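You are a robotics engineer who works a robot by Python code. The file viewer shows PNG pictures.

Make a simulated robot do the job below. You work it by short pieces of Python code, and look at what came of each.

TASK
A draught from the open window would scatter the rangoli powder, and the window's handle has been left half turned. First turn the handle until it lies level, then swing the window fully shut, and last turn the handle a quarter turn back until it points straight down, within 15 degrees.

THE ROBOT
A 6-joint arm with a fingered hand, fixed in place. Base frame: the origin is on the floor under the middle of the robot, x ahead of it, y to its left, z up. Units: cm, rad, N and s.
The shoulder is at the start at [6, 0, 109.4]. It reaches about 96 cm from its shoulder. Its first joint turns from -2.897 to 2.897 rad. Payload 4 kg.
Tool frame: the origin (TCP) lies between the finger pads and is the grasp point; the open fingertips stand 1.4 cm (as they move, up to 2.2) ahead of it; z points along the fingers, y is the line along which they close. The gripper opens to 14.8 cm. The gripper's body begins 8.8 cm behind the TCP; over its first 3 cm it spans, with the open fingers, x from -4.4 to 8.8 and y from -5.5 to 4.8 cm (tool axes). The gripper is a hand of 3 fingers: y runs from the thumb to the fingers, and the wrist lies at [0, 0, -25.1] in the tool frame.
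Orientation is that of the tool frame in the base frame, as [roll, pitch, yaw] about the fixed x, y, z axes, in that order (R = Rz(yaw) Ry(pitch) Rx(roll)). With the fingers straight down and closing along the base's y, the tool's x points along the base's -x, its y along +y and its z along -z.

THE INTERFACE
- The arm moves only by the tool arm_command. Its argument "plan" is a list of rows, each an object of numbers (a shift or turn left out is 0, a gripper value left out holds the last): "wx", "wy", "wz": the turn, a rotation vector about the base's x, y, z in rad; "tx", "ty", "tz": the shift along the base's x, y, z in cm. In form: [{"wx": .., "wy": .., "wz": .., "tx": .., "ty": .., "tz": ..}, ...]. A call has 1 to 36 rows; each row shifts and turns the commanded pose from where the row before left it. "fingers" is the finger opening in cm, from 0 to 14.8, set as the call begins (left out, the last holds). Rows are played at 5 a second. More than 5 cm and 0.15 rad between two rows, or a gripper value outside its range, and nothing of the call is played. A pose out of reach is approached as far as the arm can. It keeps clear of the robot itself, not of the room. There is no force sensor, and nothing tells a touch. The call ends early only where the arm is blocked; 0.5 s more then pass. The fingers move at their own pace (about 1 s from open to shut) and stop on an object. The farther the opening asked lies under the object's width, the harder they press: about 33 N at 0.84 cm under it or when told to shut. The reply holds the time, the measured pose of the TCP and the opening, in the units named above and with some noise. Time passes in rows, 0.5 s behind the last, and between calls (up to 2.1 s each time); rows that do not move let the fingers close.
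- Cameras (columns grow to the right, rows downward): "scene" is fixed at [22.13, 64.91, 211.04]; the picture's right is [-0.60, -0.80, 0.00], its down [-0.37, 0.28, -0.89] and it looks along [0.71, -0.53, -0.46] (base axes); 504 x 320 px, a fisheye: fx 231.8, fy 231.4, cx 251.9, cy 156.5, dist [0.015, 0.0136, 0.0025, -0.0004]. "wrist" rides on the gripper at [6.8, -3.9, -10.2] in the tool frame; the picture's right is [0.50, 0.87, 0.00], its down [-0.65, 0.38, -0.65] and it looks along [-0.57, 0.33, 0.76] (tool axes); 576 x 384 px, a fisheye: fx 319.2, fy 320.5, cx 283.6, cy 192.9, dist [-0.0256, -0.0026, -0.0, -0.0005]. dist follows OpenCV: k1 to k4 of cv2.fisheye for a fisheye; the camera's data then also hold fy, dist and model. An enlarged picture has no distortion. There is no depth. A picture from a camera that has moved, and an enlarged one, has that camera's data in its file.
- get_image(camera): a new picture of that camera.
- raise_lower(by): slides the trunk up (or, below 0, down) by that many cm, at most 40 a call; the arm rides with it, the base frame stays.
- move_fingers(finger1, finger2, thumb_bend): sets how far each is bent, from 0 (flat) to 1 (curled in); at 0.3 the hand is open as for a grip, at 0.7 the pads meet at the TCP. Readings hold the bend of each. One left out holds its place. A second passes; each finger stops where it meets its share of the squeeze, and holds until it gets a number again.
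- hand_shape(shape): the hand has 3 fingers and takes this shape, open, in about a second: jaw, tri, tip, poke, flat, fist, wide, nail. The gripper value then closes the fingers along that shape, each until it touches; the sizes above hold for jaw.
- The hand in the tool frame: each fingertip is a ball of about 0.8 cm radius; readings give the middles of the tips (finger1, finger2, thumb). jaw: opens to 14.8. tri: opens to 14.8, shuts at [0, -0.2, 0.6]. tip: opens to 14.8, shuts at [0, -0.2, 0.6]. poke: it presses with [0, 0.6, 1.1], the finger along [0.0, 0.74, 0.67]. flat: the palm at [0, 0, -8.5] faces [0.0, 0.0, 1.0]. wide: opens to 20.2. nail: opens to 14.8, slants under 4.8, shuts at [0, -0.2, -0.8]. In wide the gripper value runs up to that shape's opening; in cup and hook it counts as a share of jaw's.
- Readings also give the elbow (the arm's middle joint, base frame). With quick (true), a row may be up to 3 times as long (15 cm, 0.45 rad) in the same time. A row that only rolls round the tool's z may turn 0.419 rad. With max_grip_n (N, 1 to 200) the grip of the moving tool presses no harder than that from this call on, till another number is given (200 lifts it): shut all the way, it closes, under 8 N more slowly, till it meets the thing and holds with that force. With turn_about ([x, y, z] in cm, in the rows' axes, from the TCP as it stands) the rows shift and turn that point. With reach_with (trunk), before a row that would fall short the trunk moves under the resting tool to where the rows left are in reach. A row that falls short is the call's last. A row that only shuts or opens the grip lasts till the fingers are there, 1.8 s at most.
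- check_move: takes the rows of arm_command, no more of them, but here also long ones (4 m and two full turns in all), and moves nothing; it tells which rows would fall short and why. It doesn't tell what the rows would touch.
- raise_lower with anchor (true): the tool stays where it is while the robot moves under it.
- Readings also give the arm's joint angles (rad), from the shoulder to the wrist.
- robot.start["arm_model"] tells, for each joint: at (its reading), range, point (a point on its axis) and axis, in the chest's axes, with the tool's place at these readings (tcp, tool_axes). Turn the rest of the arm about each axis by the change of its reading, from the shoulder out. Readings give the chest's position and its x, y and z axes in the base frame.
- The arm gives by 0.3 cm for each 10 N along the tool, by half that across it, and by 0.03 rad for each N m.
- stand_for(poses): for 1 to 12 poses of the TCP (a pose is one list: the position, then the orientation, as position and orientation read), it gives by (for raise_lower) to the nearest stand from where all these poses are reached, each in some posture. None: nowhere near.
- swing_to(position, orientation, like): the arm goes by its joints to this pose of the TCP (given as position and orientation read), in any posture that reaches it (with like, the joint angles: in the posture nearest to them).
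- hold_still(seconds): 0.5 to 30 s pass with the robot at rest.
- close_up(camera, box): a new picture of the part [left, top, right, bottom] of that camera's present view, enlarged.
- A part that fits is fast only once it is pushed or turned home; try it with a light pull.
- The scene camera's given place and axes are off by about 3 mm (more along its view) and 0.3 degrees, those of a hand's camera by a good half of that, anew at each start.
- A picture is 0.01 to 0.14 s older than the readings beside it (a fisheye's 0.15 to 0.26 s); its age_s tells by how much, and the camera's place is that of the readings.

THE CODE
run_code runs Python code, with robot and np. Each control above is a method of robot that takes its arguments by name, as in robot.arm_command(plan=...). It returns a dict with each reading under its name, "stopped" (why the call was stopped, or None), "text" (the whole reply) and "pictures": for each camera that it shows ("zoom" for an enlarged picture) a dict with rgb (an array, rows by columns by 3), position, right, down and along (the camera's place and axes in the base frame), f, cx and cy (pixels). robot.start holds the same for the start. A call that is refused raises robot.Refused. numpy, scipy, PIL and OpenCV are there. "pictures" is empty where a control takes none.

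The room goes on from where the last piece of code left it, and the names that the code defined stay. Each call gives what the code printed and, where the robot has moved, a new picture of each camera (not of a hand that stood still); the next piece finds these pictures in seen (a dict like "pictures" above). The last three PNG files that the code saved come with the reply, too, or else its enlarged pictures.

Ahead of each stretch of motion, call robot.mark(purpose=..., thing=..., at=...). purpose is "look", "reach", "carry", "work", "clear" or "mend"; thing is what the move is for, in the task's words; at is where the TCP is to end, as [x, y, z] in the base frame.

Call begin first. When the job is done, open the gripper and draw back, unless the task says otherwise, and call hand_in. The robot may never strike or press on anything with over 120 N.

Request:
begin()

```text
The code runs in /workdir/runs/start0.
time: 0.0
position: [45.49, -4.75, 123.95]
orientation: [3.141, 0.0, 3.141]
width: 14.82
shape: jaw
bend: [0.3, 0.3, 0.3]
fingertips: [[7.1, 4.07, 0.55], [-7.11, 4.09, 0.51], [0.03, -8.2, 0.66]]
joint angles: [0.124, 0.113, 0.0, 1.538, -0.56, 1.798, -2.255]
elbow: [14.15, -1.25, 148.07]
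trunk travel left (down, up): [-52.5, 6.5]
chest position: [-0.16, -0.07, 109.25]
chest axes: [[1.0, 0.0, -0.0001], [0.0, 1.0, -0.0003], [0.0001, 0.0003, 1.0]]
at 0 s; pictures: scene, wrist
```

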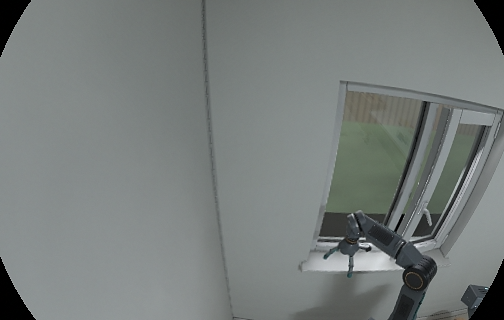

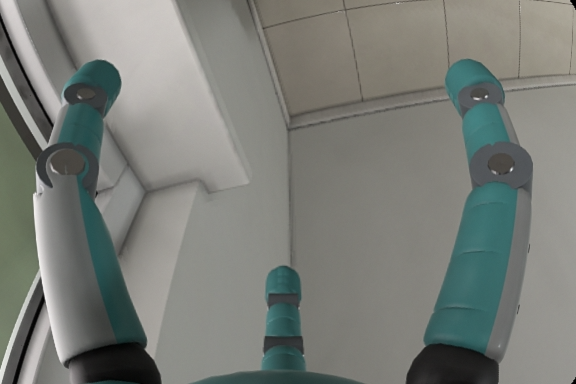

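```python
import pprint
s=robot.start
print({k:v for k,v in s.items() if k not in('pictures','text')})
for c,p in s['pictures'].items():
    print(c,{k:v for k,v in p.items() if k!='rgb'})
from PIL import Image
r=robot.close_up(camera='scene',box=[290,60,504,290])
z=r['pictures']['zoom'];print({k:v for k,v in z.items() if k!='rgb'}, z['rgb'].shape)
Image.fromarray(z['rgb']).save('a.png')
r2=robot.close_up(camera='scene',box=[385,175,465,255])
z2=r2['pictures']['zoom'];print({k:v for k,v in z2.items() if k!='rgb'}, z2['rgb'].shape)
Image.fromarray(z2['rgb']).save('b.png')
```

```text
{'stopped': None, 'time': 0.0, 'position': [45.49, -4.75, 123.95], 'orientation': [3.141, 0.0, 3.141], 'width': 14.82, 'shape': 'jaw', 'bend': [0.3, 0.3, 0.3], 'fingertips': [[7.1, 4.07, 0.55], [-7.11, 4.09, 0.51], [0.03, -8.2, 0.66]], 'joint angles': [0.124, 0.113, 0.0, 1.538, -0.56, 1.798, -2.255], 'elbow': [14.15, -1.25, 148.07], 'trunk travel left (down, up)': [-52.5, 6.5], 'chest position': [-0.16, -0.07, 109.25], 'chest axes': [[1.0, 0.0, -0.0001], [0.0, 1.0, -0.0003], [0.0001, 0.0003, 1.0]], 'arm_model': {'at': [0.12357, 0.11414, 0.0, 1.53764, -0.56008, 1.79734, -2.25444], 'range': [[-2.86234, 2.86234], [-1.46608, 2.05949], [0.0, 0.0], [0.03491, 2.56563], [-2.86234, 2.86234], [-2.86234, 2.86234], [-3.00197, 3.00197]], 'point': [[5.99, -0.03, -16.55], [5.99, -0.03, 0.05], [7.32, -0.2, 11.74], [14.13, -1.06, 38.58], [24.3, -2.32, 41.52], [45.28, -4.93, 39.81], [45.28, -4.92, 32.81]], 'axis': [[0.0001, 0.0003, -1.0], [0.1233, 0.9924, 0.0003], [0.0, 0.0, 0.0], [0.1233, 0.9924, 0.0003], [0.9891, -0.1229, -0.0809], [0.5483, 0.6713, -0.4987], [0.0011, 0.0013, -1.0]], 'slides': [False, False, False, False, False, False, False], 'tcp': [45.3, -4.89, 14.74], 'tool_axes': [[-1.0, 0.0012, -0.0011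], [0.0012, 1.0, 0.0013], [0.0011, 0.0013, -1.0]]}}
scene {'position': array([ 22.13,  64.91, 211.04]), 'right': array([-0.5981, -0.8015,  0.    ]), 'down': array([-0.371 ,  0.2768, -0.8864]), 'along': array([ 0.7104, -0.5301, -0.4629]), 'f': 231.8, 'cx': 251.9, 'cy': 156.5, 'fy': 231.4, 'dist': array([ 0.015 ,  0.0136,  0.0025, -0.0004]), 'model': 'fisheye', 'age_s': 0.236}
wrist {'position': array([ 38.42,  -8.85, 134.23]), 'right': array([-4.989e-01,  8.667e-01,  2.000e-04]), 'down': array([0.6542, 0.3764, 0.656 ]), 'along': array([ 0.5685,  0.3274, -0.7548]), 'f': 319.2, 'cx': 283.6, 'cy': 192.9, 'fy': 320.5, 'dist': array([-0.0256, -0.0026, -0.    , -0.0005]), 'model': 'fisheye', 'age_s': 0.254}
{'position': array([ 22.13,  64.91, 211.04]), 'right': array([-0.5981, -0.8015,  0.    ]), 'down': array([-0.371 ,  0.2768, -0.8864]), 'along': array([ 0.7104, -0.5301, -0.4629]), 'f': 175.2, 'cx': 128.2, 'cy': 128.2, 'age_s': 0.236} (504, 504, 3)
{'position': array([ 22.13,  64.91, 211.04]), 'right': array([-0.5981, -0.8015,  0.    ]), 'down': array([-0.371 ,  0.2768, -0.8864]), 'along': array([ 0.7104, -0.5301, -0.4629]), 'f': 697.6, 'cx': -449.0, 'cy': 0.0, 'age_s': 0.236} (504, 504, 3)
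at 0 s; pictures: a.png, b.png
```

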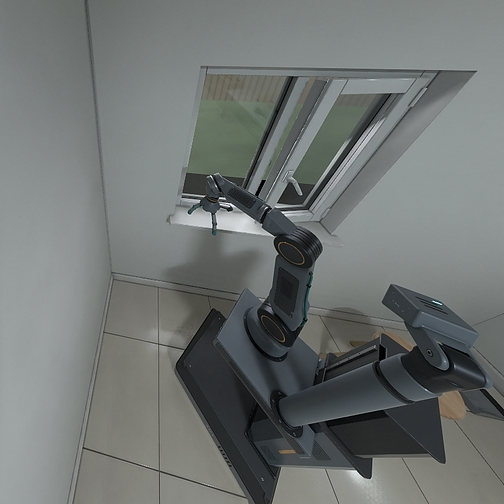

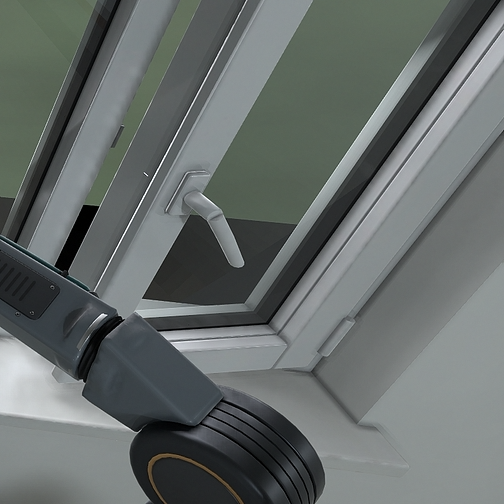

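```python
Z={}
def cu(name,box,cam='scene',save=True):
    r=robot.close_up(camera=cam,box=box)
    z=r['pictures']['zoom']; Z[name]=z
    print(name,{k:(v if not hasattr(v,'round') else np.round(v,3)) for k,v in z.items() if k in('f','cx','cy')}, z['rgb'].shape)
    if save: Image.fromarray(z['rgb']).resize((z['rgb'].shape[1]*2,z['rgb'].shape[0]*2),Image.LANCZOS).save(name+'.png')
    return z
cu('w1',[340,80,500,240])
cu('w2',[410,190,450,240])
cu('w3',[420,85,504,170])
```

```text
w1 {'f': 359.6, 'cx': -143.5, 'cy': 241.5} (504, 504, 3)
w2 {'f': 1360.6, 'cx': -1098.8, 'cy': -203.6} (504, 504, 3)
w3 {'f': 525.8, 'cx': -459.2, 'cy': 364.0} (504, 504, 3)
at 0 s; pictures: w1.png, w2.png, w3.png
```

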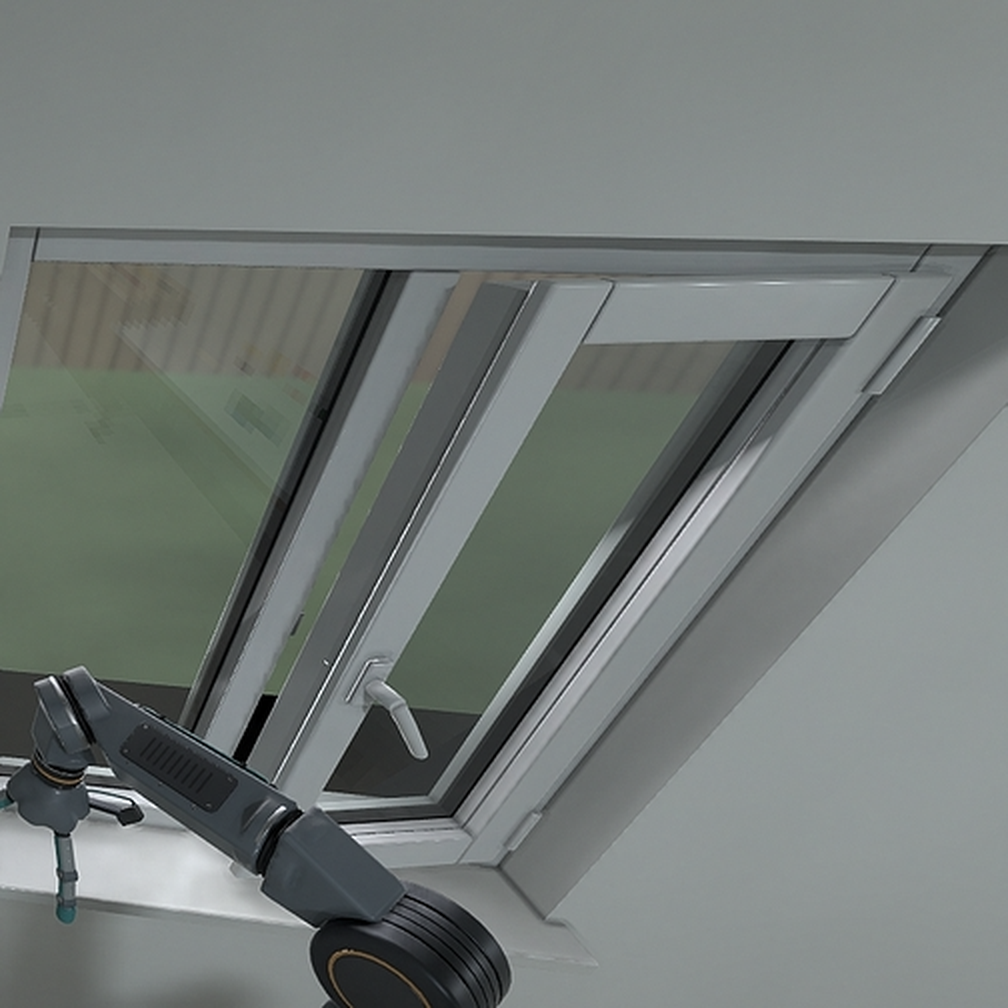

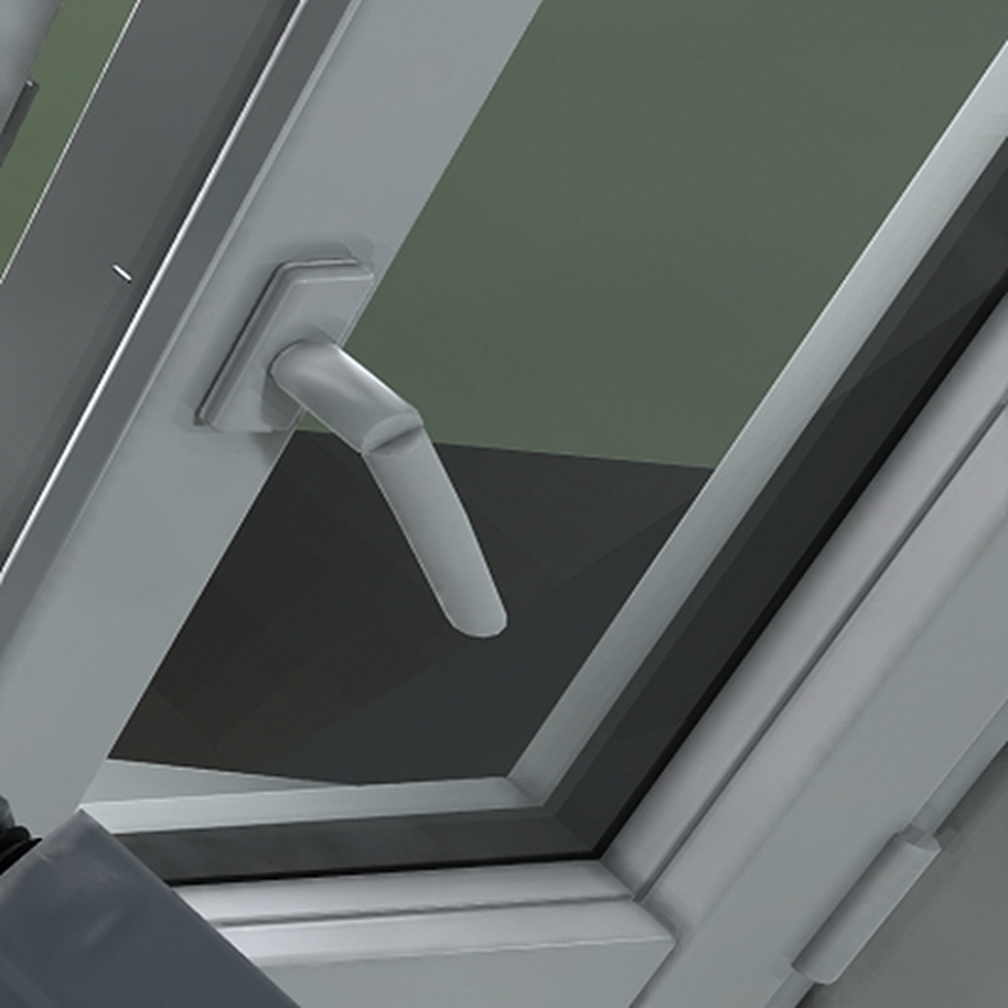

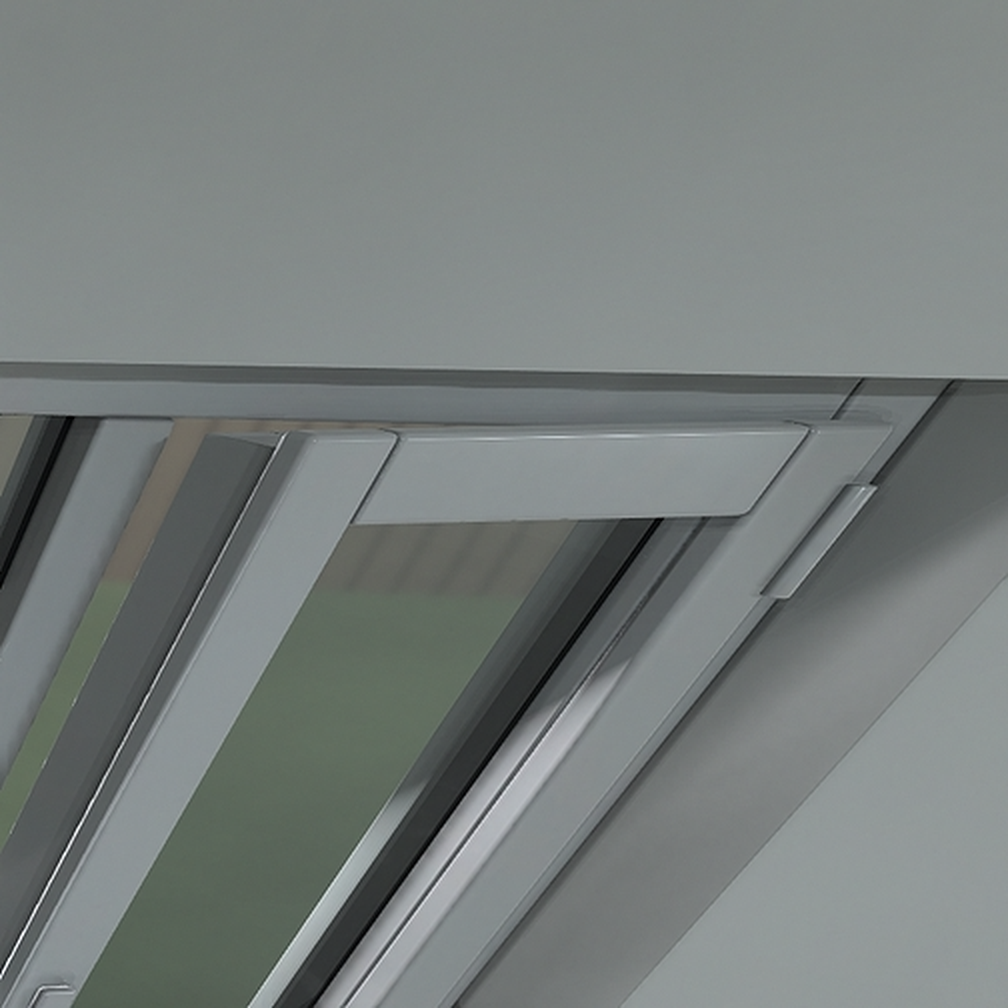

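```python
cu('c1',[285,225,365,305])
cu('c2',[80,60,320,300],cam='wrist')
cu('c3',[215,260,335,320])
def ray(z,u,v,sc=2):
    # u,v in upscaled picture
    u=(u+0.5)/sc-0.5; v=(v+0.5)/sc-0.5
    d=z['along']+z['right']*(u-z['cx'])/z['f']+z['down']*(v-z['cy'])/z['f']
    return np.array(z['position'],float), d/np.linalg.norm(d)
def hit(r,n,c):
    p,d=r; n=np.array(n,float); t=(c-n@p)/(n@d); return p+t*d
def tri(*rs):
    A=np.zeros((3,3));b=np.zeros(3)
    for p,d in rs:
        M=np.eye(3)-np.outer(d,d);A+=M;b+=M@p
    x=np.linalg.solve(A,b)
    return x,[np.linalg.norm((np.eye(3)-np.outer(d,d))@(x-p)) for p,d in rs]
```

```text
c1 {'f': 1000.7, 'cx': -130.3, 'cy': -306.9} (504, 504, 3)
c2 {'f': 607.6, 'cx': 499.2, 'cy': 323.1} (576, 576, 3)
c3 {'f': 788.0, 'cx': 150.4, 'cy': -285.3} (504, 504, 3)
at 0 s; pictures: c1.png, c2.png, c3.png
```

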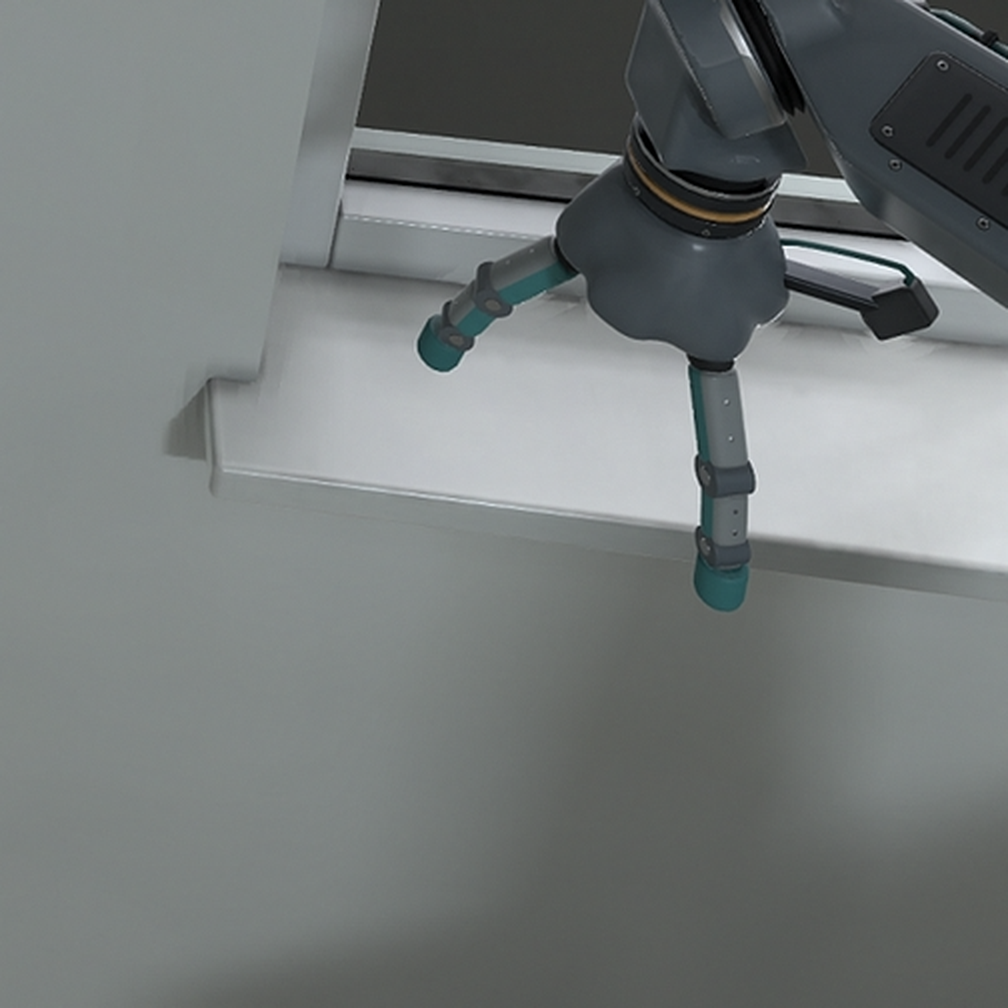

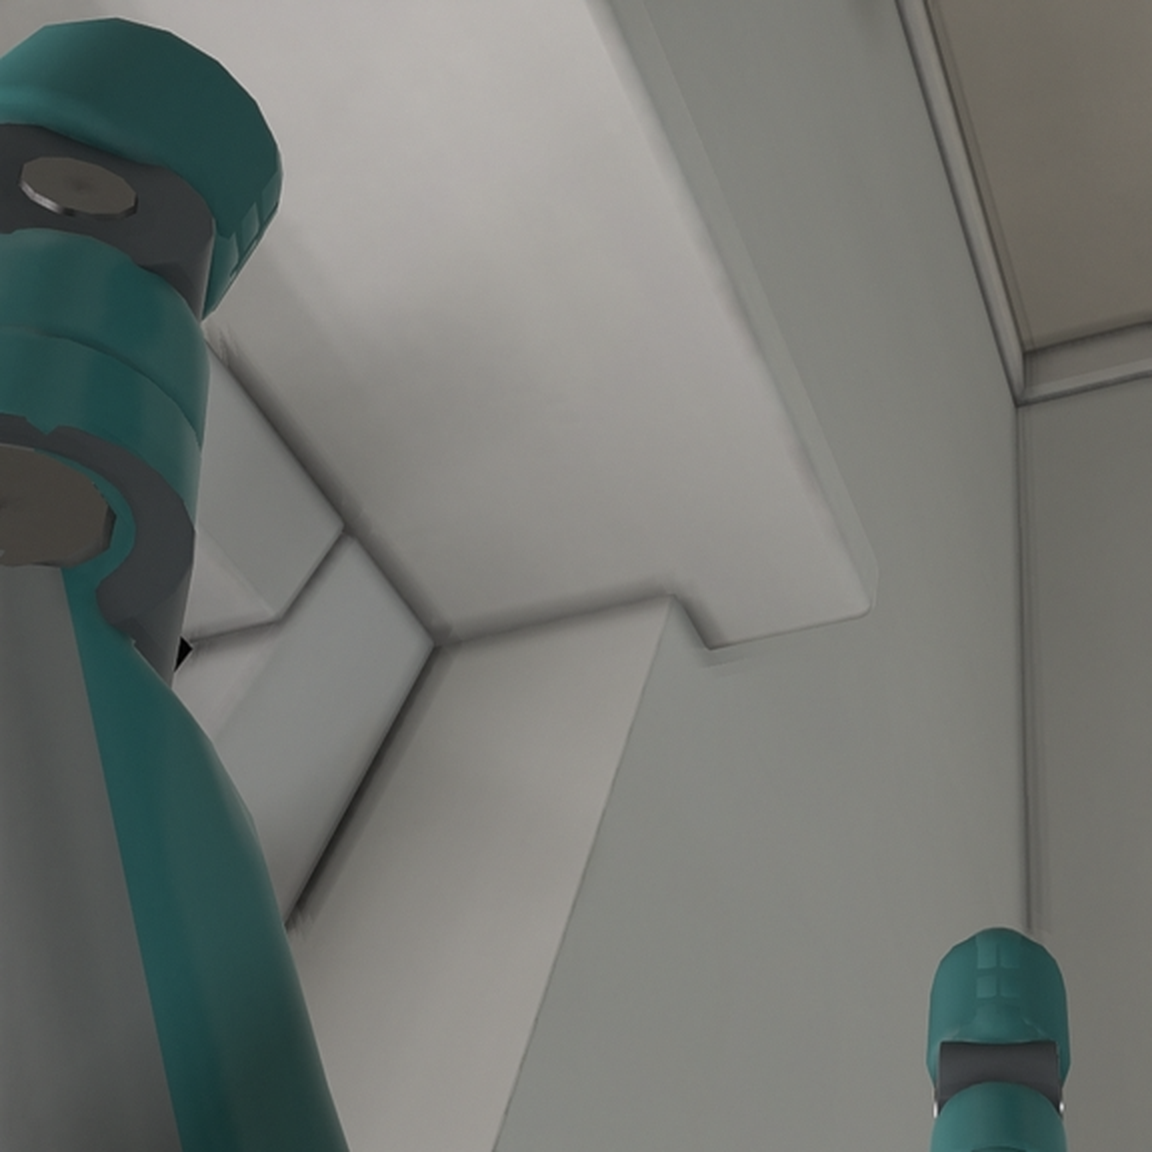

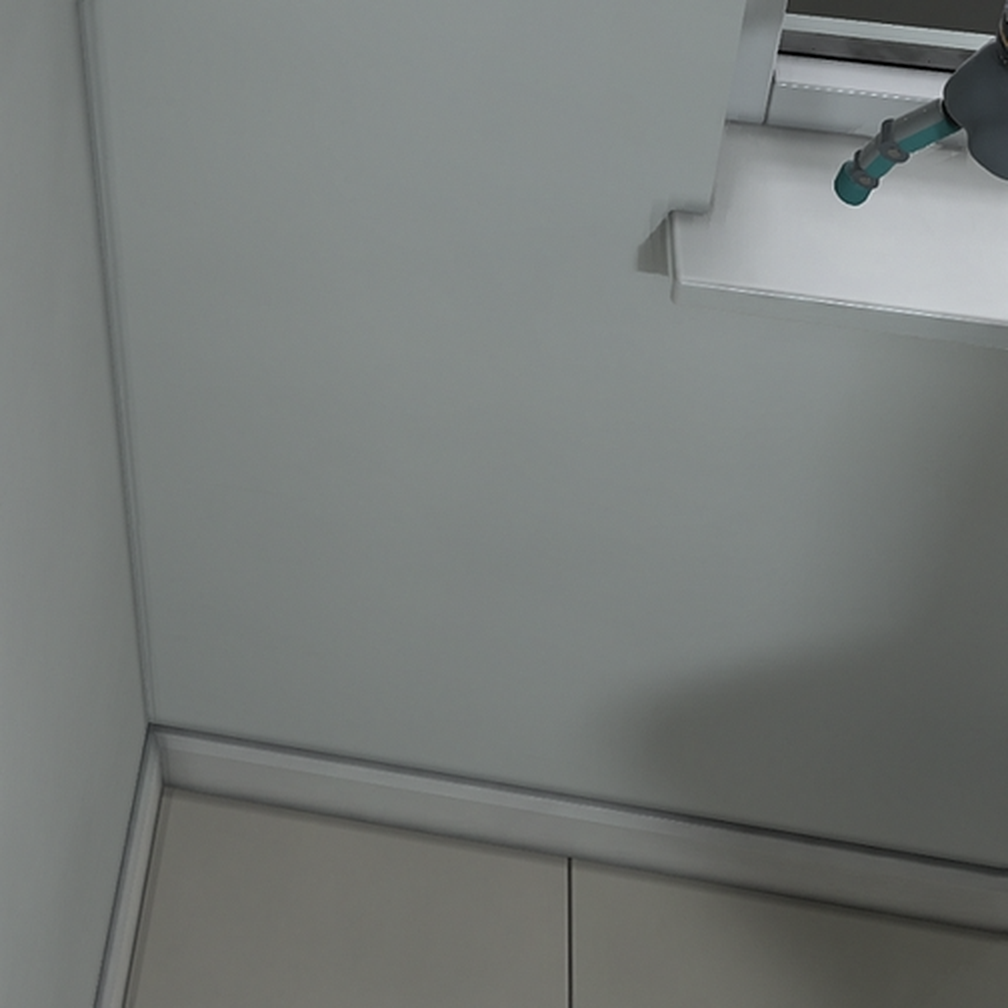

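```python
np.set_printoptions(precision=2,suppress=True)
c1,c2,c3=Z['c1'],Z['c2'],Z['c3']
print('reveal corner',tri(ray(c1,257,379),ray(c2,672,596)))
print('sill ear',tri(ray(c1,210,380),ray(c2,712,650)))
print('sill front',tri(ray(c1,219,466),ray(c2,870,610)))
print('frame joint',tri(ray(c1,329,267),ray(c2,345,528)))
print('frame joint top',tri(ray(c1,341,213),ray(c2,283,618)))
print('floor corner',tri(ray(c3,163,786),ray(c2,1025,352)))
print('skirt corner',tri(ray(c3,149,724),ray(c2,1018,405)))
for uv in [(163,786),(570,857),(1000,931)]:
    print(hit(ray(c3,*uv),[0,0,1],0))
for uv in [(1025,352),(925,0)]:
    print(hit(ray(c2,*uv),[0,0,1],0))
```

```text
reveal corner (array([ 65.79,  -6.02, 103.51]), [np.float64(0.7029267284565963), np.float64(0.7029267284566205)])
sill ear (array([ 67.59,  -3.97, 103.2 ]), [np.float64(0.6618546893001516), np.float64(0.661854689300169)])
sill front (array([ 63.33,  -0.08, 103.39]), [np.float64(0.8104924346626518), np.float64(0.8104924346626576)])
frame joint (array([ 68.55, -15.96, 103.12]), [np.float64(0.6568624814475479), np.float64(0.6568624814475822)])
frame joint top (array([ 68.58, -16.06, 107.69]), [np.float64(0.8096470627316615), np.float64(0.8096470627316887)])
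floor corner (array([96.41, 27.56,  3.47]), [np.float64(0.8160967372198729), np.float64(0.8160967372198698)])
skirt corner (array([98.41, 27.61, 12.79]), [np.float64(0.8514530670545104), np.float64(0.8514530670545275)])
[98.52 26.75  0.  ]
[67.57 -4.48  0.  ]
[ 36.96 -35.48   0.  ]
[97.04 28.56  0.  ]
[68.9   0.19  0.  ]
at 0 s; pictures: none, as the robot has not moved
```

```python
from scipy.spatial.transform import Rotation as Rot
def proj(z,P,sc=2):
    d=np.array(P,float)-z['position']
    u=z['cx']+z['f']*(d@z['right'])/(d@z['along']); v=z['cy']+z['f']*(d@z['down'])/(d@z['along'])
    return np.array([(u+.5)*sc-.5,(v+.5)*sc-.5])
def RofS(s): return Rot.from_euler('xyz',s['orientation']).as_matrix()
R0=RofS(s)
for t in s['fingertips']:
    P=np.array(s['position'])+R0@np.array(t); print(P,proj(c1,P),proj(c2,P))
w1,w2,w3=Z['w1'],Z['w2'],Z['w3']
# wall direction from top edge of the reveal
for h in [185,190,195]:
    a=hit(ray(w1,10,227),[0,0,1],h); b=hit(ray(w1,1000,245),[0,0,1],h); d=a-b
    print(a,b,np.degrees(np.arctan2(d[1],d[0])))
a=hit(ray(c1,221,466),[0,0,1],103.3); b=hit(ray(c1,1000,564),[0,0,1],103.3); d=a-b;print(a,b,np.degrees(np.arctan2(d[1],d[0])))
```

```text
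[ 38.39  -0.68 123.4 ] [726.7  618.92] [1794.93  193.07]
[ 52.6   -0.66 123.44] [448.58 381.45] [1000.    986.62]
[ 45.46 -12.95 123.29] [724.77 353.82] [212.57 188.09]
[ 127.9  -105.28  185.  ] [ -14.31 -251.91  185.  ] 45.87646116056114
[107.59 -72.6  190.  ] [  -7.32 -191.08  190.  ] 45.87646116056115
[ 87.28 -39.92 195.  ] [  -0.32 -130.24  195.  ] 45.87646116056115
[ 64.1   -0.76 103.3 ] [ 34.78 -30.53 103.3 ] 45.43358783169863
at 0 s; pictures: none, as the robot has not moved
```

```python
from scipy.optimize import least_squares
def adj(z,x):
    Rm=Rot.from_rotvec(x[:3]).as_matrix()
    o=dict(z); o['position']=np.array(z['position'])+x[3:6]
    for k in('right','down','along'): o[k]=Rm@np.array(z[k])
    return o
tips=[np.array(s['position'])+R0@np.array(t) for t in s['fingertips']]
pairs=[((c1,257,379),(c2,672,596)),((c1,210,380),(c2,712,650)),((c1,329,267),(c2,345,528)),((c1,341,213),(c2,283,618)),((c3,163,786),(c2,1025,352)),((c3,149,724),(c2,1018,405))]
def res(x,show=False):
    xs,xw=x[:6],x[6:12]
    r=list(xs[:3]/np.radians(.3))+list(xs[3:]/.3)+list(xw[:3]/np.radians(.17))+list(xw[3:]/.17)
    r+=list((proj(adj(c1,xs),tips[0])-[720,589])/4)+list((proj(adj(c1,xs),tips[1])-[441,350])/4)
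    for i,(a,b) in enumerate(pairs):
        P,e=tri(ray(adj(a[0],xs),*a[1:]),ray(adj(b[0],xw),*b[1:]))
        r.append(e[0]/0.1)
        if i==4: r.append(P[2]/0.7)
        if show: print(P,e[0])
    # verticals
    for z,p,q in [(c3,(149,724),(84,0)),(w1,(548,918),(1007,404))]:
        d1=ray(adj(z,xs),*p)[1];d2=ray(adj(z,xs),*q)[1];n=np.cross(d1,d2);n/=np.linalg.norm(n); r.append(n[2]/0.005)
    return np.array(r)
o=least_squares(res,np.zeros(12)+1e-4); xs=o.x[:6]; xw=o.x[6:]
print(np.degrees(xs[:3]),xs[3:],np.degrees(xw[:3]),xw[3:]); print(res(o.x,True))
W1,W2,W3,C1,C3=[adj(z,xs) for z in (w1,w2,w3,c1,c3)]
a=hit(ray(W1,10,227),[0,0,1],190); b=hit(ray(W1,1000,245),[0,0,1],190); d=a-b
print(np.degrees(np.arctan2(d[1],d[0])))
a=hit(ray(C1,221,466),[0,0,1],103.3); b=hit(ray(C1,1000,564),[0,0,1],103.3); d=a-b;print(a,b,np.degrees(np.arctan2(d[1],d[0])))
for uv in [(163,786),(570,857),(1000,931)]:
    print(hit(ray(C3,*uv),[0,0,1],0))
```

```text
[ 0.35  0.29 -0.12] [-0.25  0.08 -0.14] [-0.1   0.03 -0.04] [-0.02 -0.05 -0.  ]
[ 65.45  -5.82 102.87] 0.005132692898921858
[ 67.24  -3.76 102.57] 0.033764279749522196
[ 67.99 -15.67 102.76] 0.07486795499273945
[ 67.91 -15.71 107.47] 0.10158608356059202
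[96.8  28.15  0.28] 0.018288342269147443
[98.74 28.17 10.02] 0.021859001893629857
[ 1.17  0.95 -0.39 -0.82  0.28 -0.48 -0.57  0.17 -0.23 -0.12 -0.27 -0.03
 -0.14 -0.47  0.66  0.94  0.05  0.34  0.75  1.02  0.18  0.4   0.22 -0.52
  0.75]
45.39357158807248
[ 62.9    0.35 103.3 ] [ 33.72 -29.12 103.3 ] 45.28220342320017
[96.88 28.11  0.  ]
[65.96 -2.94  0.  ]
[ 35.4  -33.74   0.  ]
at 0 s; pictures: none, as the robot has not moved
```

```python
th=np.radians(45.25)
A=np.array([np.cos(th),np.sin(th),0]); N=np.array([np.sin(th),-np.cos(th),0]); UP=np.array([0,0,1.])
def wc(P): return np.array([P@A,P@N,P[2]])
print('reveal L',wc(np.array([65.45,-5.82,102.87])), 'frame',wc(np.array([67.99,-15.67,102.76])))
for nm,z,uv in [('reveal R bottom',W1,(548,918)),('frame R bottom',W1,(499,866)),('sill R front',W1,(597,966)),('sill R ear',W1,(568,924))]:
    print(nm,wc(hit(ray(z,*uv),UP,102.8)))
for n in (57.3,58.3):
  for nm,z,uv in [('hb top',W2,(922,840)),('hb bot',W2,(820,975)),('ht top',W3,(862,487)),('ht bot',W3,(775,597)),('sash TR',W3,(893,424))]:
    print(n,nm,wc(hit(ray(z,*uv),N,n)))
for nm,z,uv in [('mullion top R',W3,(171,420)),('mullion top L',W3,(103,418)),('frame joint top R',W3,(862,380)),('frame R top',W3,(952,381)),('mullion R',W1,(232,765))]:
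    print(nm,wc(hit(ray(z,*uv),N,59.3)))
def hdir(z,p,q,h=110):
    a=hit(ray(z,*p),UP,h); b=hit(ray(z,*q),UP,h); d=wc(a-b); return np.degrees(np.arctan2(-d[1],d[0]))
print(hdir(W2,(172,886),(600,858)),hdir(W2,(240,966),(672,936)),hdir(W2,(82,805),(506,777)),hdir(W2,(215,926),(632,898)),hdir(W3,(355,524),(745,516),185),hdir(W3,(400,433),(800,424),185))
```

```text
reveal L [ 41.94  50.58 102.87] frame [ 36.74  59.32 102.76]
reveal R bottom [-52.98  50.72 102.8 ]
frame R bottom [-52.49  59.01 102.8 ]
sill R front [-53.9   44.02 102.8 ]
sill R ear [-55.13  50.12 102.8 ]
57.3 hb top [-49.83  57.3  117.22]
57.3 hb bot [-50.04  57.3  109.03]
57.3 ht top [-49.46  57.3  191.42]
57.3 ht bot [-49.52  57.3  183.41]
57.3 sash TR [-48.4   57.3  195.63]
58.3 hb top [-51.1   58.3  116.15]
58.3 hb bot [-51.32  58.3  107.86]
58.3 ht top [-50.73  58.3  191.2 ]
58.3 ht bot [-50.79  58.3  183.1 ]
58.3 sash TR [-49.65  58.3  195.46]
mullion top R [ -7.13  59.3  194.39]
mullion top L [ -2.6   59.3  194.42]
frame joint top R [-47.28  59.3  198.1 ]
frame R top [-52.28  59.3  198.14]
mullion R [ -8.19  59.3  118.51]
11.810946337341923 11.9264264301648 11.966350978159824 11.852720771476937 11.241746597051335 12.675328579704344
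at 0 s; pictures: none, as the robot has not moved
```

```python
def bw(a,n,z): return a*A+n*N+z*UP
def sash(phi):
    u=np.cos(phi)*A-np.sin(phi)*N   # along sash from hinge to free edge
    m=np.sin(phi)*A+np.cos(phi)*N   # into the sash
    return u,m
phi0=np.radians(11.9); u0,m0=sash(phi0)
for n in (57.3,58.3):
    H=hit(ray(W3,893,424),N,n)
    def sc(P): return np.array([(P-H)@u0,(P-H)@m0,P[2]])
    print('n',n)
    for nm,z,uv,off in [('TL',W3,(315,434),0),('TL joint',W3,(398,433),0),('TR joint',W3,(808,426),0),('ros TL',W2,(282,262),0),('ros BL',W2,(195,420),0),('ros TRf',W2,(374,268),-1),('ros BRf',W2,(295,428),-1),('neck base',W2,(305,372),-1),('neck end',W2,(392,432),-4.5),('tip',W2,(480,615),-4.5),('neck end',W2,(392,432),-5.5),('tip',W2,(480,615),-5.5),('tip',W2,(480,615),-6.5)]:
        P=hit(ray(z,*uv),m0,H@m0+off); print(nm,sc(P),wc(P),P)
cu('h1',[417,204,437,230]);
```

```text
n 57.3
TL [ 41.72   0.   195.69] [ -7.58  48.7  195.69] [ 29.25 -39.67 195.69]
TL joint [ 35.89   0.   195.65] [-13.27  49.9  195.65] [ 26.09 -44.56 195.65]
TR joint [  6.3   0.  195.6] [-42.23  56.   195.6 ] [ 10.04 -69.42 195.6 ]
ros TL [ 39.46   0.   149.17] [ -9.79  49.16 149.17] [ 28.02 -41.56 149.17]
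ros BL [ 39.43  -0.   142.13] [ -9.81  49.17 142.13] [ 28.01 -41.58 142.13]
ros TRf [ 37.43  -1.   149.68] [-11.98  48.6  149.68] [ 26.09 -42.72 149.68]
ros BRf [ 36.94  -1.   142.58] [-12.46  48.7  142.58] [ 25.82 -43.14 142.58]
neck base [ 37.76  -1.   145.17] [-11.65  48.53 145.17] [ 26.26 -42.45 145.17]
neck end [ 38.46  -4.5  146.02] [-11.7   44.97 146.02] [ 23.7  -39.96 146.02]
tip [ 31.08  -4.5  137.11] [-18.92  46.49 137.11] [ 19.7  -46.16 137.11]
neck end [ 39.95  -5.5  147.13] [-10.44  43.68 147.13] [ 23.67 -38.17 147.13]
tip [ 32.7   -5.5  138.38] [-17.54  45.18 138.38] [ 19.74 -44.26 138.38]
tip [ 34.31  -6.5  139.64] [-16.16  43.86 139.64] [ 19.77 -42.36 139.64]
n 58.3
TL [ 42.19   0.   195.52] [ -8.37  49.6  195.52] [ 29.33 -40.86 195.52]
TL joint [ 36.31   0.   195.48] [-14.13  50.81 195.48] [ 26.14 -45.81 195.48]
TR joint [  6.37  -0.   195.43] [-43.42  56.99 195.43] [  9.9  -70.95 195.43]
ros TL [ 39.91  -0.   148.46] [-10.6   50.07 148.46] [ 28.09 -42.78 148.46]
ros BL [ 39.88  -0.   141.35] [-10.63  50.08 141.35] [ 28.08 -42.8  141.35]
ros TRf [ 37.84  -1.   148.97] [-12.83  49.52 148.97] [ 26.13 -43.97 148.97]
ros BRf [ 37.35  -1.   141.79] [-13.32  49.62 141.79] [ 25.86 -44.39 141.79]
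neck base [ 38.18  -1.   144.41] [-12.5   49.45 144.41] [ 26.32 -43.69 144.41]
neck end [ 38.82  -4.5  145.22] [-12.6   45.89 145.22] [ 23.72 -41.26 145.22]
tip [ 31.35  -4.5  136.21] [-19.91  47.43 136.21] [ 19.67 -47.53 136.21]
neck end [ 40.31  -5.5  146.33] [-11.35  44.61 146.33] [ 23.69 -39.46 146.33]
tip [ 32.97  -5.5  137.47] [-18.53  46.12 137.47] [ 19.71 -45.63 137.47]
tip [ 34.59  -6.5  138.73] [-17.15  44.81 138.73] [ 19.75 -43.73 138.73]
h1 {'f': 1880.1, 'cx': -1542.7, 'cy': -373.3} (504, 504, 3)
at 0 s; pictures: h1.png
```

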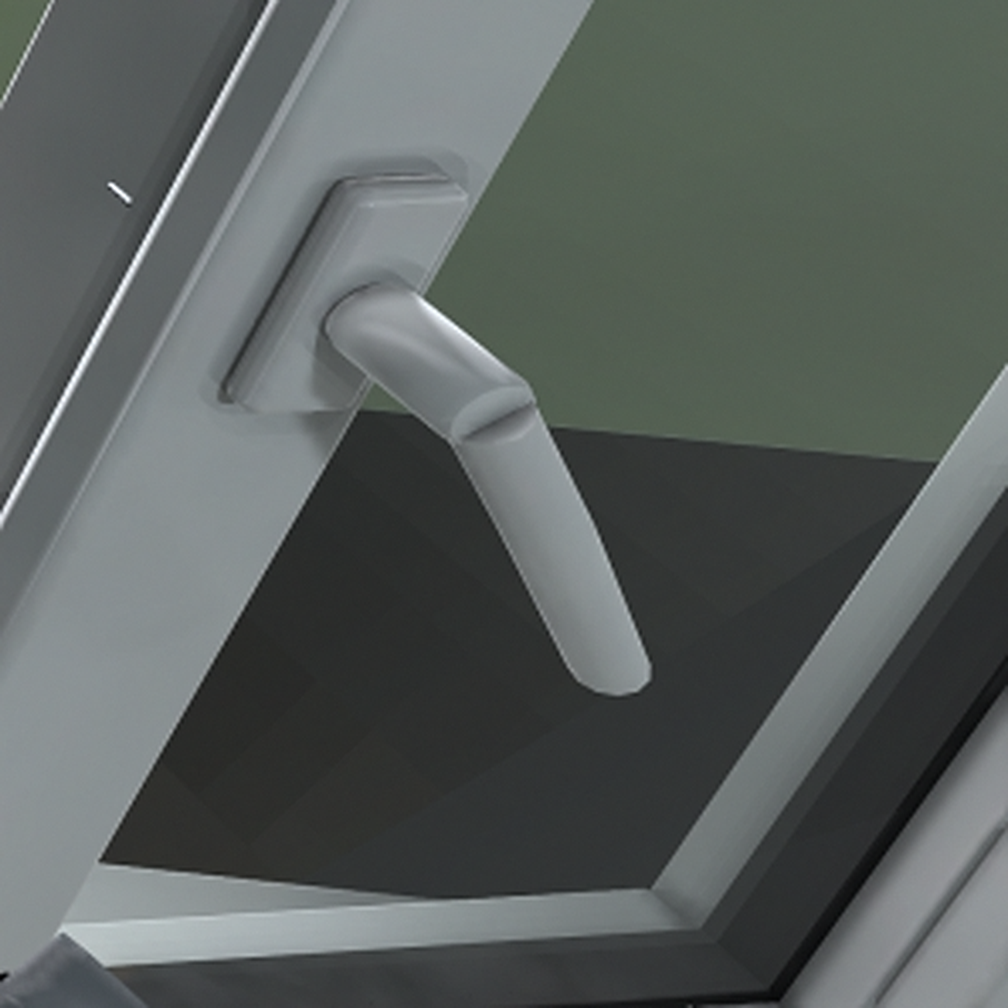

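```python
am=s['arm_model']
CH=np.array(s['chest position']); CA=np.array(s['chest axes'])
def fk(q,dz=0):
    T=np.eye(4); pts=[]
    for i in range(7):
        ax=np.array(am['axis'][i]); p=np.array(am['point'][i])
        pts.append((T@np.r_[p,1])[:3]+CH+[0,0,dz])
        if np.linalg.norm(ax)<.5: continue
        Rm=Rot.from_rotvec(ax/np.linalg.norm(ax)*(q[i]-am['at'][i])).as_matrix()
        M=np.eye(4);M[:3,:3]=Rm;M[:3,3]=p-Rm@p; T=T@M
    return (T@np.r_[am['tcp'],1])[:3]+CH+[0,0,dz], T[:3,:3]@np.array(am['tool_axes']).T, pts
def ik(P,Rm,q0):
    def f(q):
        p,r,_=fk(q); return np.r_[p-P,30*Rot.from_matrix(r@Rm.T).as_rotvec(),q[2]]
    o=least_squares(f,q0); return o.x,np.linalg.norm(o.fun)
def lever(phi,al):
    u,m=sash(phi); return -u*np.sin(al)-UP*np.cos(al)   # al: angle from straight down
def toolR(phi,al,sg):
    u,m=sash(phi); x=sg*lever(phi,al); return np.c_[x,np.cross(m,x),m]
H=bw(-49,57.8,0)
def grip(phi,al,r=7.5,off=5.2,piv=38.1,zp=145):
    u,m=sash(phi); return H+u*piv+UP*zp+lever(phi,al)*r-m*off
def interp(P0,Ra,P1,Rb,n,ease=True,bow=np.zeros(3)):
    rv=Rot.from_matrix(Rb@Ra.T).as_rotvec(); out=[]
    for k in range(1,n+1):
        t=k/n
        if ease: t=0.5*t+0.5*(3*t*t-2*t**3)
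        out.append((P0+(P1-P0)*t+bow*4*t*(1-t),Rot.from_rotvec(rv*t).as_matrix()@Ra))
    return out
def rows(P0,Ra,poses):
    out=[]
    for P,Rm in poses:
        d=P-P0; w=Rot.from_matrix(Rm@Ra.T).as_rotvec()
        out.append(dict(tx=float(d[0]),ty=float(d[1]),tz=float(d[2]),wx=float(w[0]),wy=float(w[1]),wz=float(w[2]))); P0,Ra=P,Rm
    return out
P0=np.array(s['position'])
al0=np.radians(43)
for sg in (1,-1):
    Rp=toolR(phi0,al0,sg); Pp=grip(phi0,al0)-m0*12
    print('sg',sg,Pp,'rot',np.linalg.norm(Rot.from_matrix(Rp@R0.T).as_rotvec()))
    poses=interp(P0,R0,Pp,Rp,24)
    rest=[(grip(phi0,al0),Rp),(grip(phi0,np.pi/2),toolR(phi0,np.pi/2,sg)),(grip(0,np.pi/2),toolR(0,np.pi/2,sg)),(grip(0,np.pi/4),toolR(0,np.pi/4,sg)),(grip(0,0),toolR(0,0,sg)),(grip(0,0)-N*12,toolR(0,0,sg))]
    q=np.array(s['joint angles'])
    for i,(P,Rm) in enumerate(poses+rest):
        q,e=ik(P,Rm,q)
        if i%3==2 or i>=24: print(i,P,q,round(e,2),'elbow',fk(q)[2][3],'wrist',fk(q)[2][5])
    print(robot.check_move(plan=rows(P0,R0,poses+rest))['text'])
```

```text
sg 1 [  9.99 -38.45 139.51] rot 1.5790365832514666
2 [ 42.51  -7.58 125.26] [ 0.16 -0.02 -0.    1.66 -0.56  1.66 -2.23] 0.0 elbow [  8.92  -0.62 148.57] wrist [ 39.9   -5.59 150.11]
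5 [ 38.28 -11.6  127.11] [ 0.25 -0.2   0.    1.82 -0.55  1.47 -2.25] 0.0 elbow [  1.68   0.95 148.46] wrist [ 32.01  -6.86 150.92]
8 [ 33.22 -16.4  129.33] [ 0.47 -0.41  0.    1.97 -0.44  1.23 -2.4 ] 0.0 elbow [ -5.     5.35 146.78] wrist [ 22.81  -8.7  150.8 ]
11 [ 27.74 -21.6  131.73] [ 0.97 -0.56 -0.    2.09  0.04  1.03 -3.  ] 0.0 elbow [ -4.06  14.44 144.55] wrist [ 13.36 -11.23 149.46]
14 [ 22.27 -26.8  134.13] [ 1.65 -0.54  0.    2.16  0.62  1.29 -3.96] 0.0 elbow [  7.16  16.76 144.88] wrist [  4.69 -14.48 147.08]
17 [ 17.2  -31.61 136.35] [ 2.   -0.39 -0.    2.17  0.81  1.61 -4.5 ] 0.0 elbow [ 10.56  10.22 147.02] wrist [ -2.48 -18.21 144.21]
20 [ 12.98 -35.62 138.21] [ 2.13 -0.22 -0.    2.13  0.89  1.81 -4.79] 0.0 elbow [  8.45   4.09 148.38] wrist [ -7.76 -21.92 141.5 ]
23 [  9.99 -38.45 139.51] [ 2.17 -0.1  -0.    2.08  0.93  1.94 -4.94] 0.0 elbow [  5.87  -0.05 148.69] wrist [-11.07 -24.86 139.52]
24 [ 20.08 -44.96 139.51] [ 1.79 -0.05  0.    2.03  1.29  1.48 -4.76] 0.0 elbow [  5.41  -2.   148.65] wrist [ -0.99 -31.37 139.52]
25 [ 18.78 -46.96 145.  ] [ 1.81 -0.02  0.    1.82  1.22  1.48 -5.39] 0.0 elbow [  5.11  -3.05 148.58] wrist [ -2.28 -33.37 145.01]
26 [ 24.4 -50.1 145. ] [ 1.55 -0.07 -0.    1.87  1.57  0.93 -5.29] 0.0 elbow [  5.85  -1.27 148.68] wrist [  6.59 -32.45 145.01]
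27 [ 25.95 -48.54 139.7 ] [ 1.5  -0.08 -0.    2.06  1.75  0.94 -4.76] 0.0 elbow [  5.88  -0.88 148.69] wrist [  8.14 -30.9  139.7 ]
28 [ 29.68 -44.77 137.5 ] [ 1.35 -0.14 -0.    2.19  1.98  0.85 -4.14] 0.0 elbow [  5.46   1.52 148.66] wrist [ 11.87 -27.13 137.5 ]
29 [ 21.16 -36.32 137.5 ] [ 1.7  -0.38 -0.    2.38  1.56  1.16 -3.98] 0.0 elbow [  7.3   10.97 147.08] wrist [  3.35 -18.68 137.5 ]
would fall short: row 10, 11, 12, 13, 14, 15, 16, 17, 18, 19, 20, 21, 22, 23, 24, 25, 26, 27, 28, 29, 30 (row 10: the arm would meet the robot's body; short by 1.5 cm and 0.052 rad; another posture of the arm reaches the last pose; with reach_with the robot looks for a place from which the rows are in reach)
fingertips at the last pose, as now bent (base frame): [[24.3, -34.0, 130.6], [24.3, -34.0, 144.8], [15.7, -42.7, 137.6]]
sg -1 [  9.99 -38.45 139.51] rot 3.015660511091147
2 [ 42.51  -7.58 125.26] [ 0.31  0.   -0.    1.64 -0.36  1.71 -2.24] 0.0 elbow [  9.57  -1.32 148.5 ] wrist [ 39.46 -10.87 149.92]
5 [ 38.28 -11.6  127.11] [ 0.64 -0.12 -0.    1.77 -0.08  1.67 -2.33] 0.0 elbow [  5.03   0.48 148.68] wrist [ 30.2  -18.27 149.89]
8 [ 33.22 -16.4  129.33] [ 1.08 -0.19 -0.    1.89  0.16  1.81 -2.53] 0.0 elbow [  4.14   3.04 148.53] wrist [ 18.88 -24.7  148.15]
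11 [ 27.74 -21.6  131.73] [ 1.51 -0.17  0.    1.97  0.28  2.04 -2.67] 0.0 elbow [  5.64   2.77 148.59] wrist [  7.57 -28.37 144.99]
14 [ 22.27 -26.8  134.13] [ 1.82 -0.12  0.    2.03  0.38  2.21 -2.64] 0.0 elbow [  6.03   0.7  148.69] wrist [ -1.55 -28.97 141.67]
17 [ 17.2  -31.61 136.35] [ 2.02 -0.08 -0.    2.07  0.54  2.22 -2.41] 0.0 elbow [  5.63  -0.53 148.69] wrist [ -7.34 -27.63 139.52]
20 [ 12.98 -35.62 138.21] [ 2.12 -0.08  0.    2.09  0.76  2.1  -2.09] 0.0 elbow [  5.57  -0.52 148.69] wrist [-10.14 -25.94 138.99]
23 [  9.99 -38.45 139.51] [ 2.17 -0.1   0.    2.09  0.93  1.94 -1.8 ] 0.0 elbow [  5.87  -0.05 148.69] wrist [-11.07 -24.85 139.51]
24 [ 20.08 -44.96 139.51] [ 1.79 -0.05  0.    2.03  1.29  1.48 -1.62] 0.0 elbow [  5.41  -2.   148.65] wrist [ -0.99 -31.36 139.51]
25 [ 18.78 -46.96 145.  ] [ 1.81 -0.02 -0.    1.82  1.22  1.48 -2.25] 0.0 elbow [  5.11  -3.05 148.58] wrist [ -2.28 -33.37 144.99]
26 [ 24.4 -50.1 145. ] [ 1.55 -0.07  0.    1.87  1.57  0.93 -2.15] 0.0 elbow [  5.85  -1.27 148.68] wrist [  6.59 -32.45 144.99]
27 [ 25.95 -48.54 139.7 ] [ 1.5  -0.08  0.    2.06  1.75  0.94 -1.62] 0.0 elbow [  5.88  -0.88 148.69] wrist [  8.14 -30.89 139.69]
28 [ 29.68 -44.77 137.5 ] [ 1.35 -0.14 -0.    2.19  1.98  0.85 -0.99] 0.0 elbow [  5.45   1.53 148.66] wrist [ 11.88 -27.12 137.5 ]
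29 [ 21.16 -36.32 137.5 ] [ 1.7  -0.38  0.    2.38  1.56  1.16 -0.84] 0.0 elbow [  7.3   10.98 147.07] wrist [  3.35 -18.68 137.5 ]
every row is in reach
fingertips at the last pose, as now bent (base frame): [[18.5, -39.8, 144.8], [18.5, -39.8, 130.6], [27.2, -31.1, 137.7]]
at 0 s; pictures: scene, wrist
```

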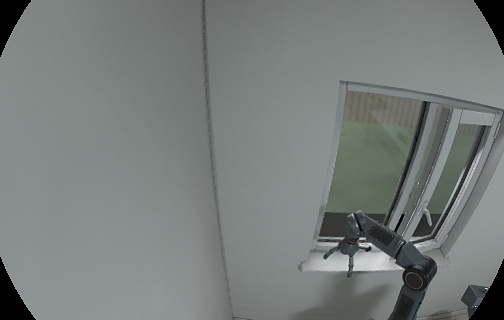

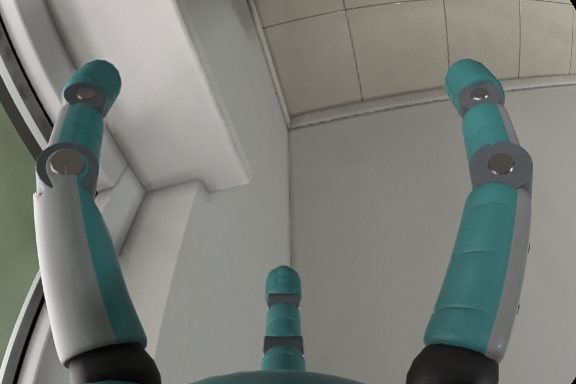

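```python
sg=-1
Rp=toolR(phi0,al0,sg); Pp=grip(phi0,al0)-m0*12
poses=interp(P0,R0,Pp,Rp,26)
hand=np.array([[7.9,4.9,1.4],[-7.9,4.9,1.4],[0,-9,1.4],[9.5,-5.5,-9],[0,0,-25]])
mx=[]
for P,Rm in poses:
    pts=P+hand@Rm.T; mx.append((pts@N).max())
print(np.array(mx))
pl=rows(P0,R0,poses)
print(max(np.linalg.norm([r['wx'],r['wy'],r['wz']]) for r in pl))
chk=robot.check_move(plan=pl)['text'];print(chk)
def show(r): print({k:r[k] for k in ('time','position','orientation','width','bend','joint angles','stopped')})
if max(mx)<43.5 and 'every row' in chk and max(np.linalg.norm([r['wx'],r['wy'],r['wz']]) for r in pl)<0.15:
    robot.mark(purpose='reach',thing="the window's handle",at=[float(v) for v in Pp])
    r=robot.arm_command(plan=pl); show(r); cmd=(Pp.copy(),Rp.copy())
```

```text
[41.65 41.23 40.74 40.17 40.26 40.85 41.43 41.97 42.46 42.87 43.19 43.38
 43.45 43.39 43.2  42.89 42.47 41.97 41.39 40.77 40.13 39.5  38.89 38.32
 37.82 37.39]
0.14481210010018963
every row is in reach
fingertips at the last pose, as now bent (base frame): [[11.3, -37.4, 147.7], [6.1, -45.5, 137.3], [13.6, -33.9, 134.1]]
{'time': 6.7, 'position': [9.85, -38.68, 139.79], 'orientation': [1.567, -0.822, 1.0], 'width': 14.82, 'bend': [0.3, 0.3, 0.3], 'joint angles': [2.171, -0.089, 0.0, 2.073, 0.929, 1.946, -1.796], 'stopped': None}
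at 7 s; pictures: scene, wrist
```

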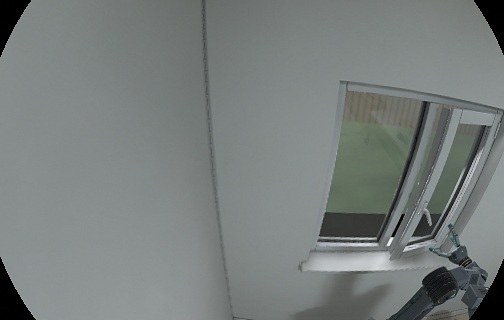

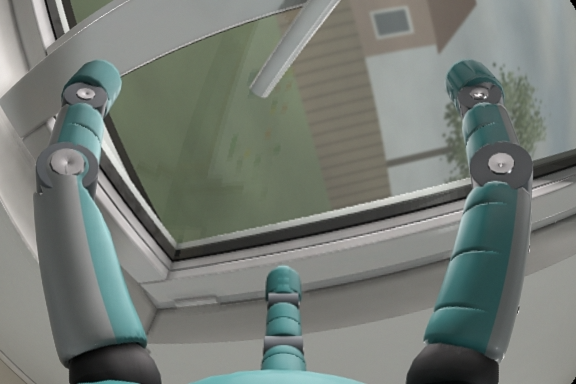

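```python
r1=r
cu('d1',[230,0,370,140],cam='wrist')
cu('d2',[120,210,260,350],cam='wrist')
cu('d3',[395,190,475,270])
print({k:v for k,v in Z['d1'].items() if k!='rgb'})
```

```text
d1 {'f': 1042.3, 'cx': 221.7, 'cy': 749.5} (576, 576, 3)
d2 {'f': 1031.4, 'cx': 652.3, 'cy': -52.0} (576, 576, 3)
d3 {'f': 612.7, 'cx': -434.2, 'cy': -38.2} (504, 504, 3)
{'position': array([  5.24, -26.86, 141.92]), 'right': array([-0.16, -0.25,  0.96]), 'down': array([-0.94, -0.25, -0.22]), 'along': array([ 0.3 , -0.94, -0.19]), 'f': 1042.3, 'cx': 221.7, 'cy': 749.5, 'age_s': 0.252}
at 7 s; pictures: d1.png, d2.png, d3.png
```

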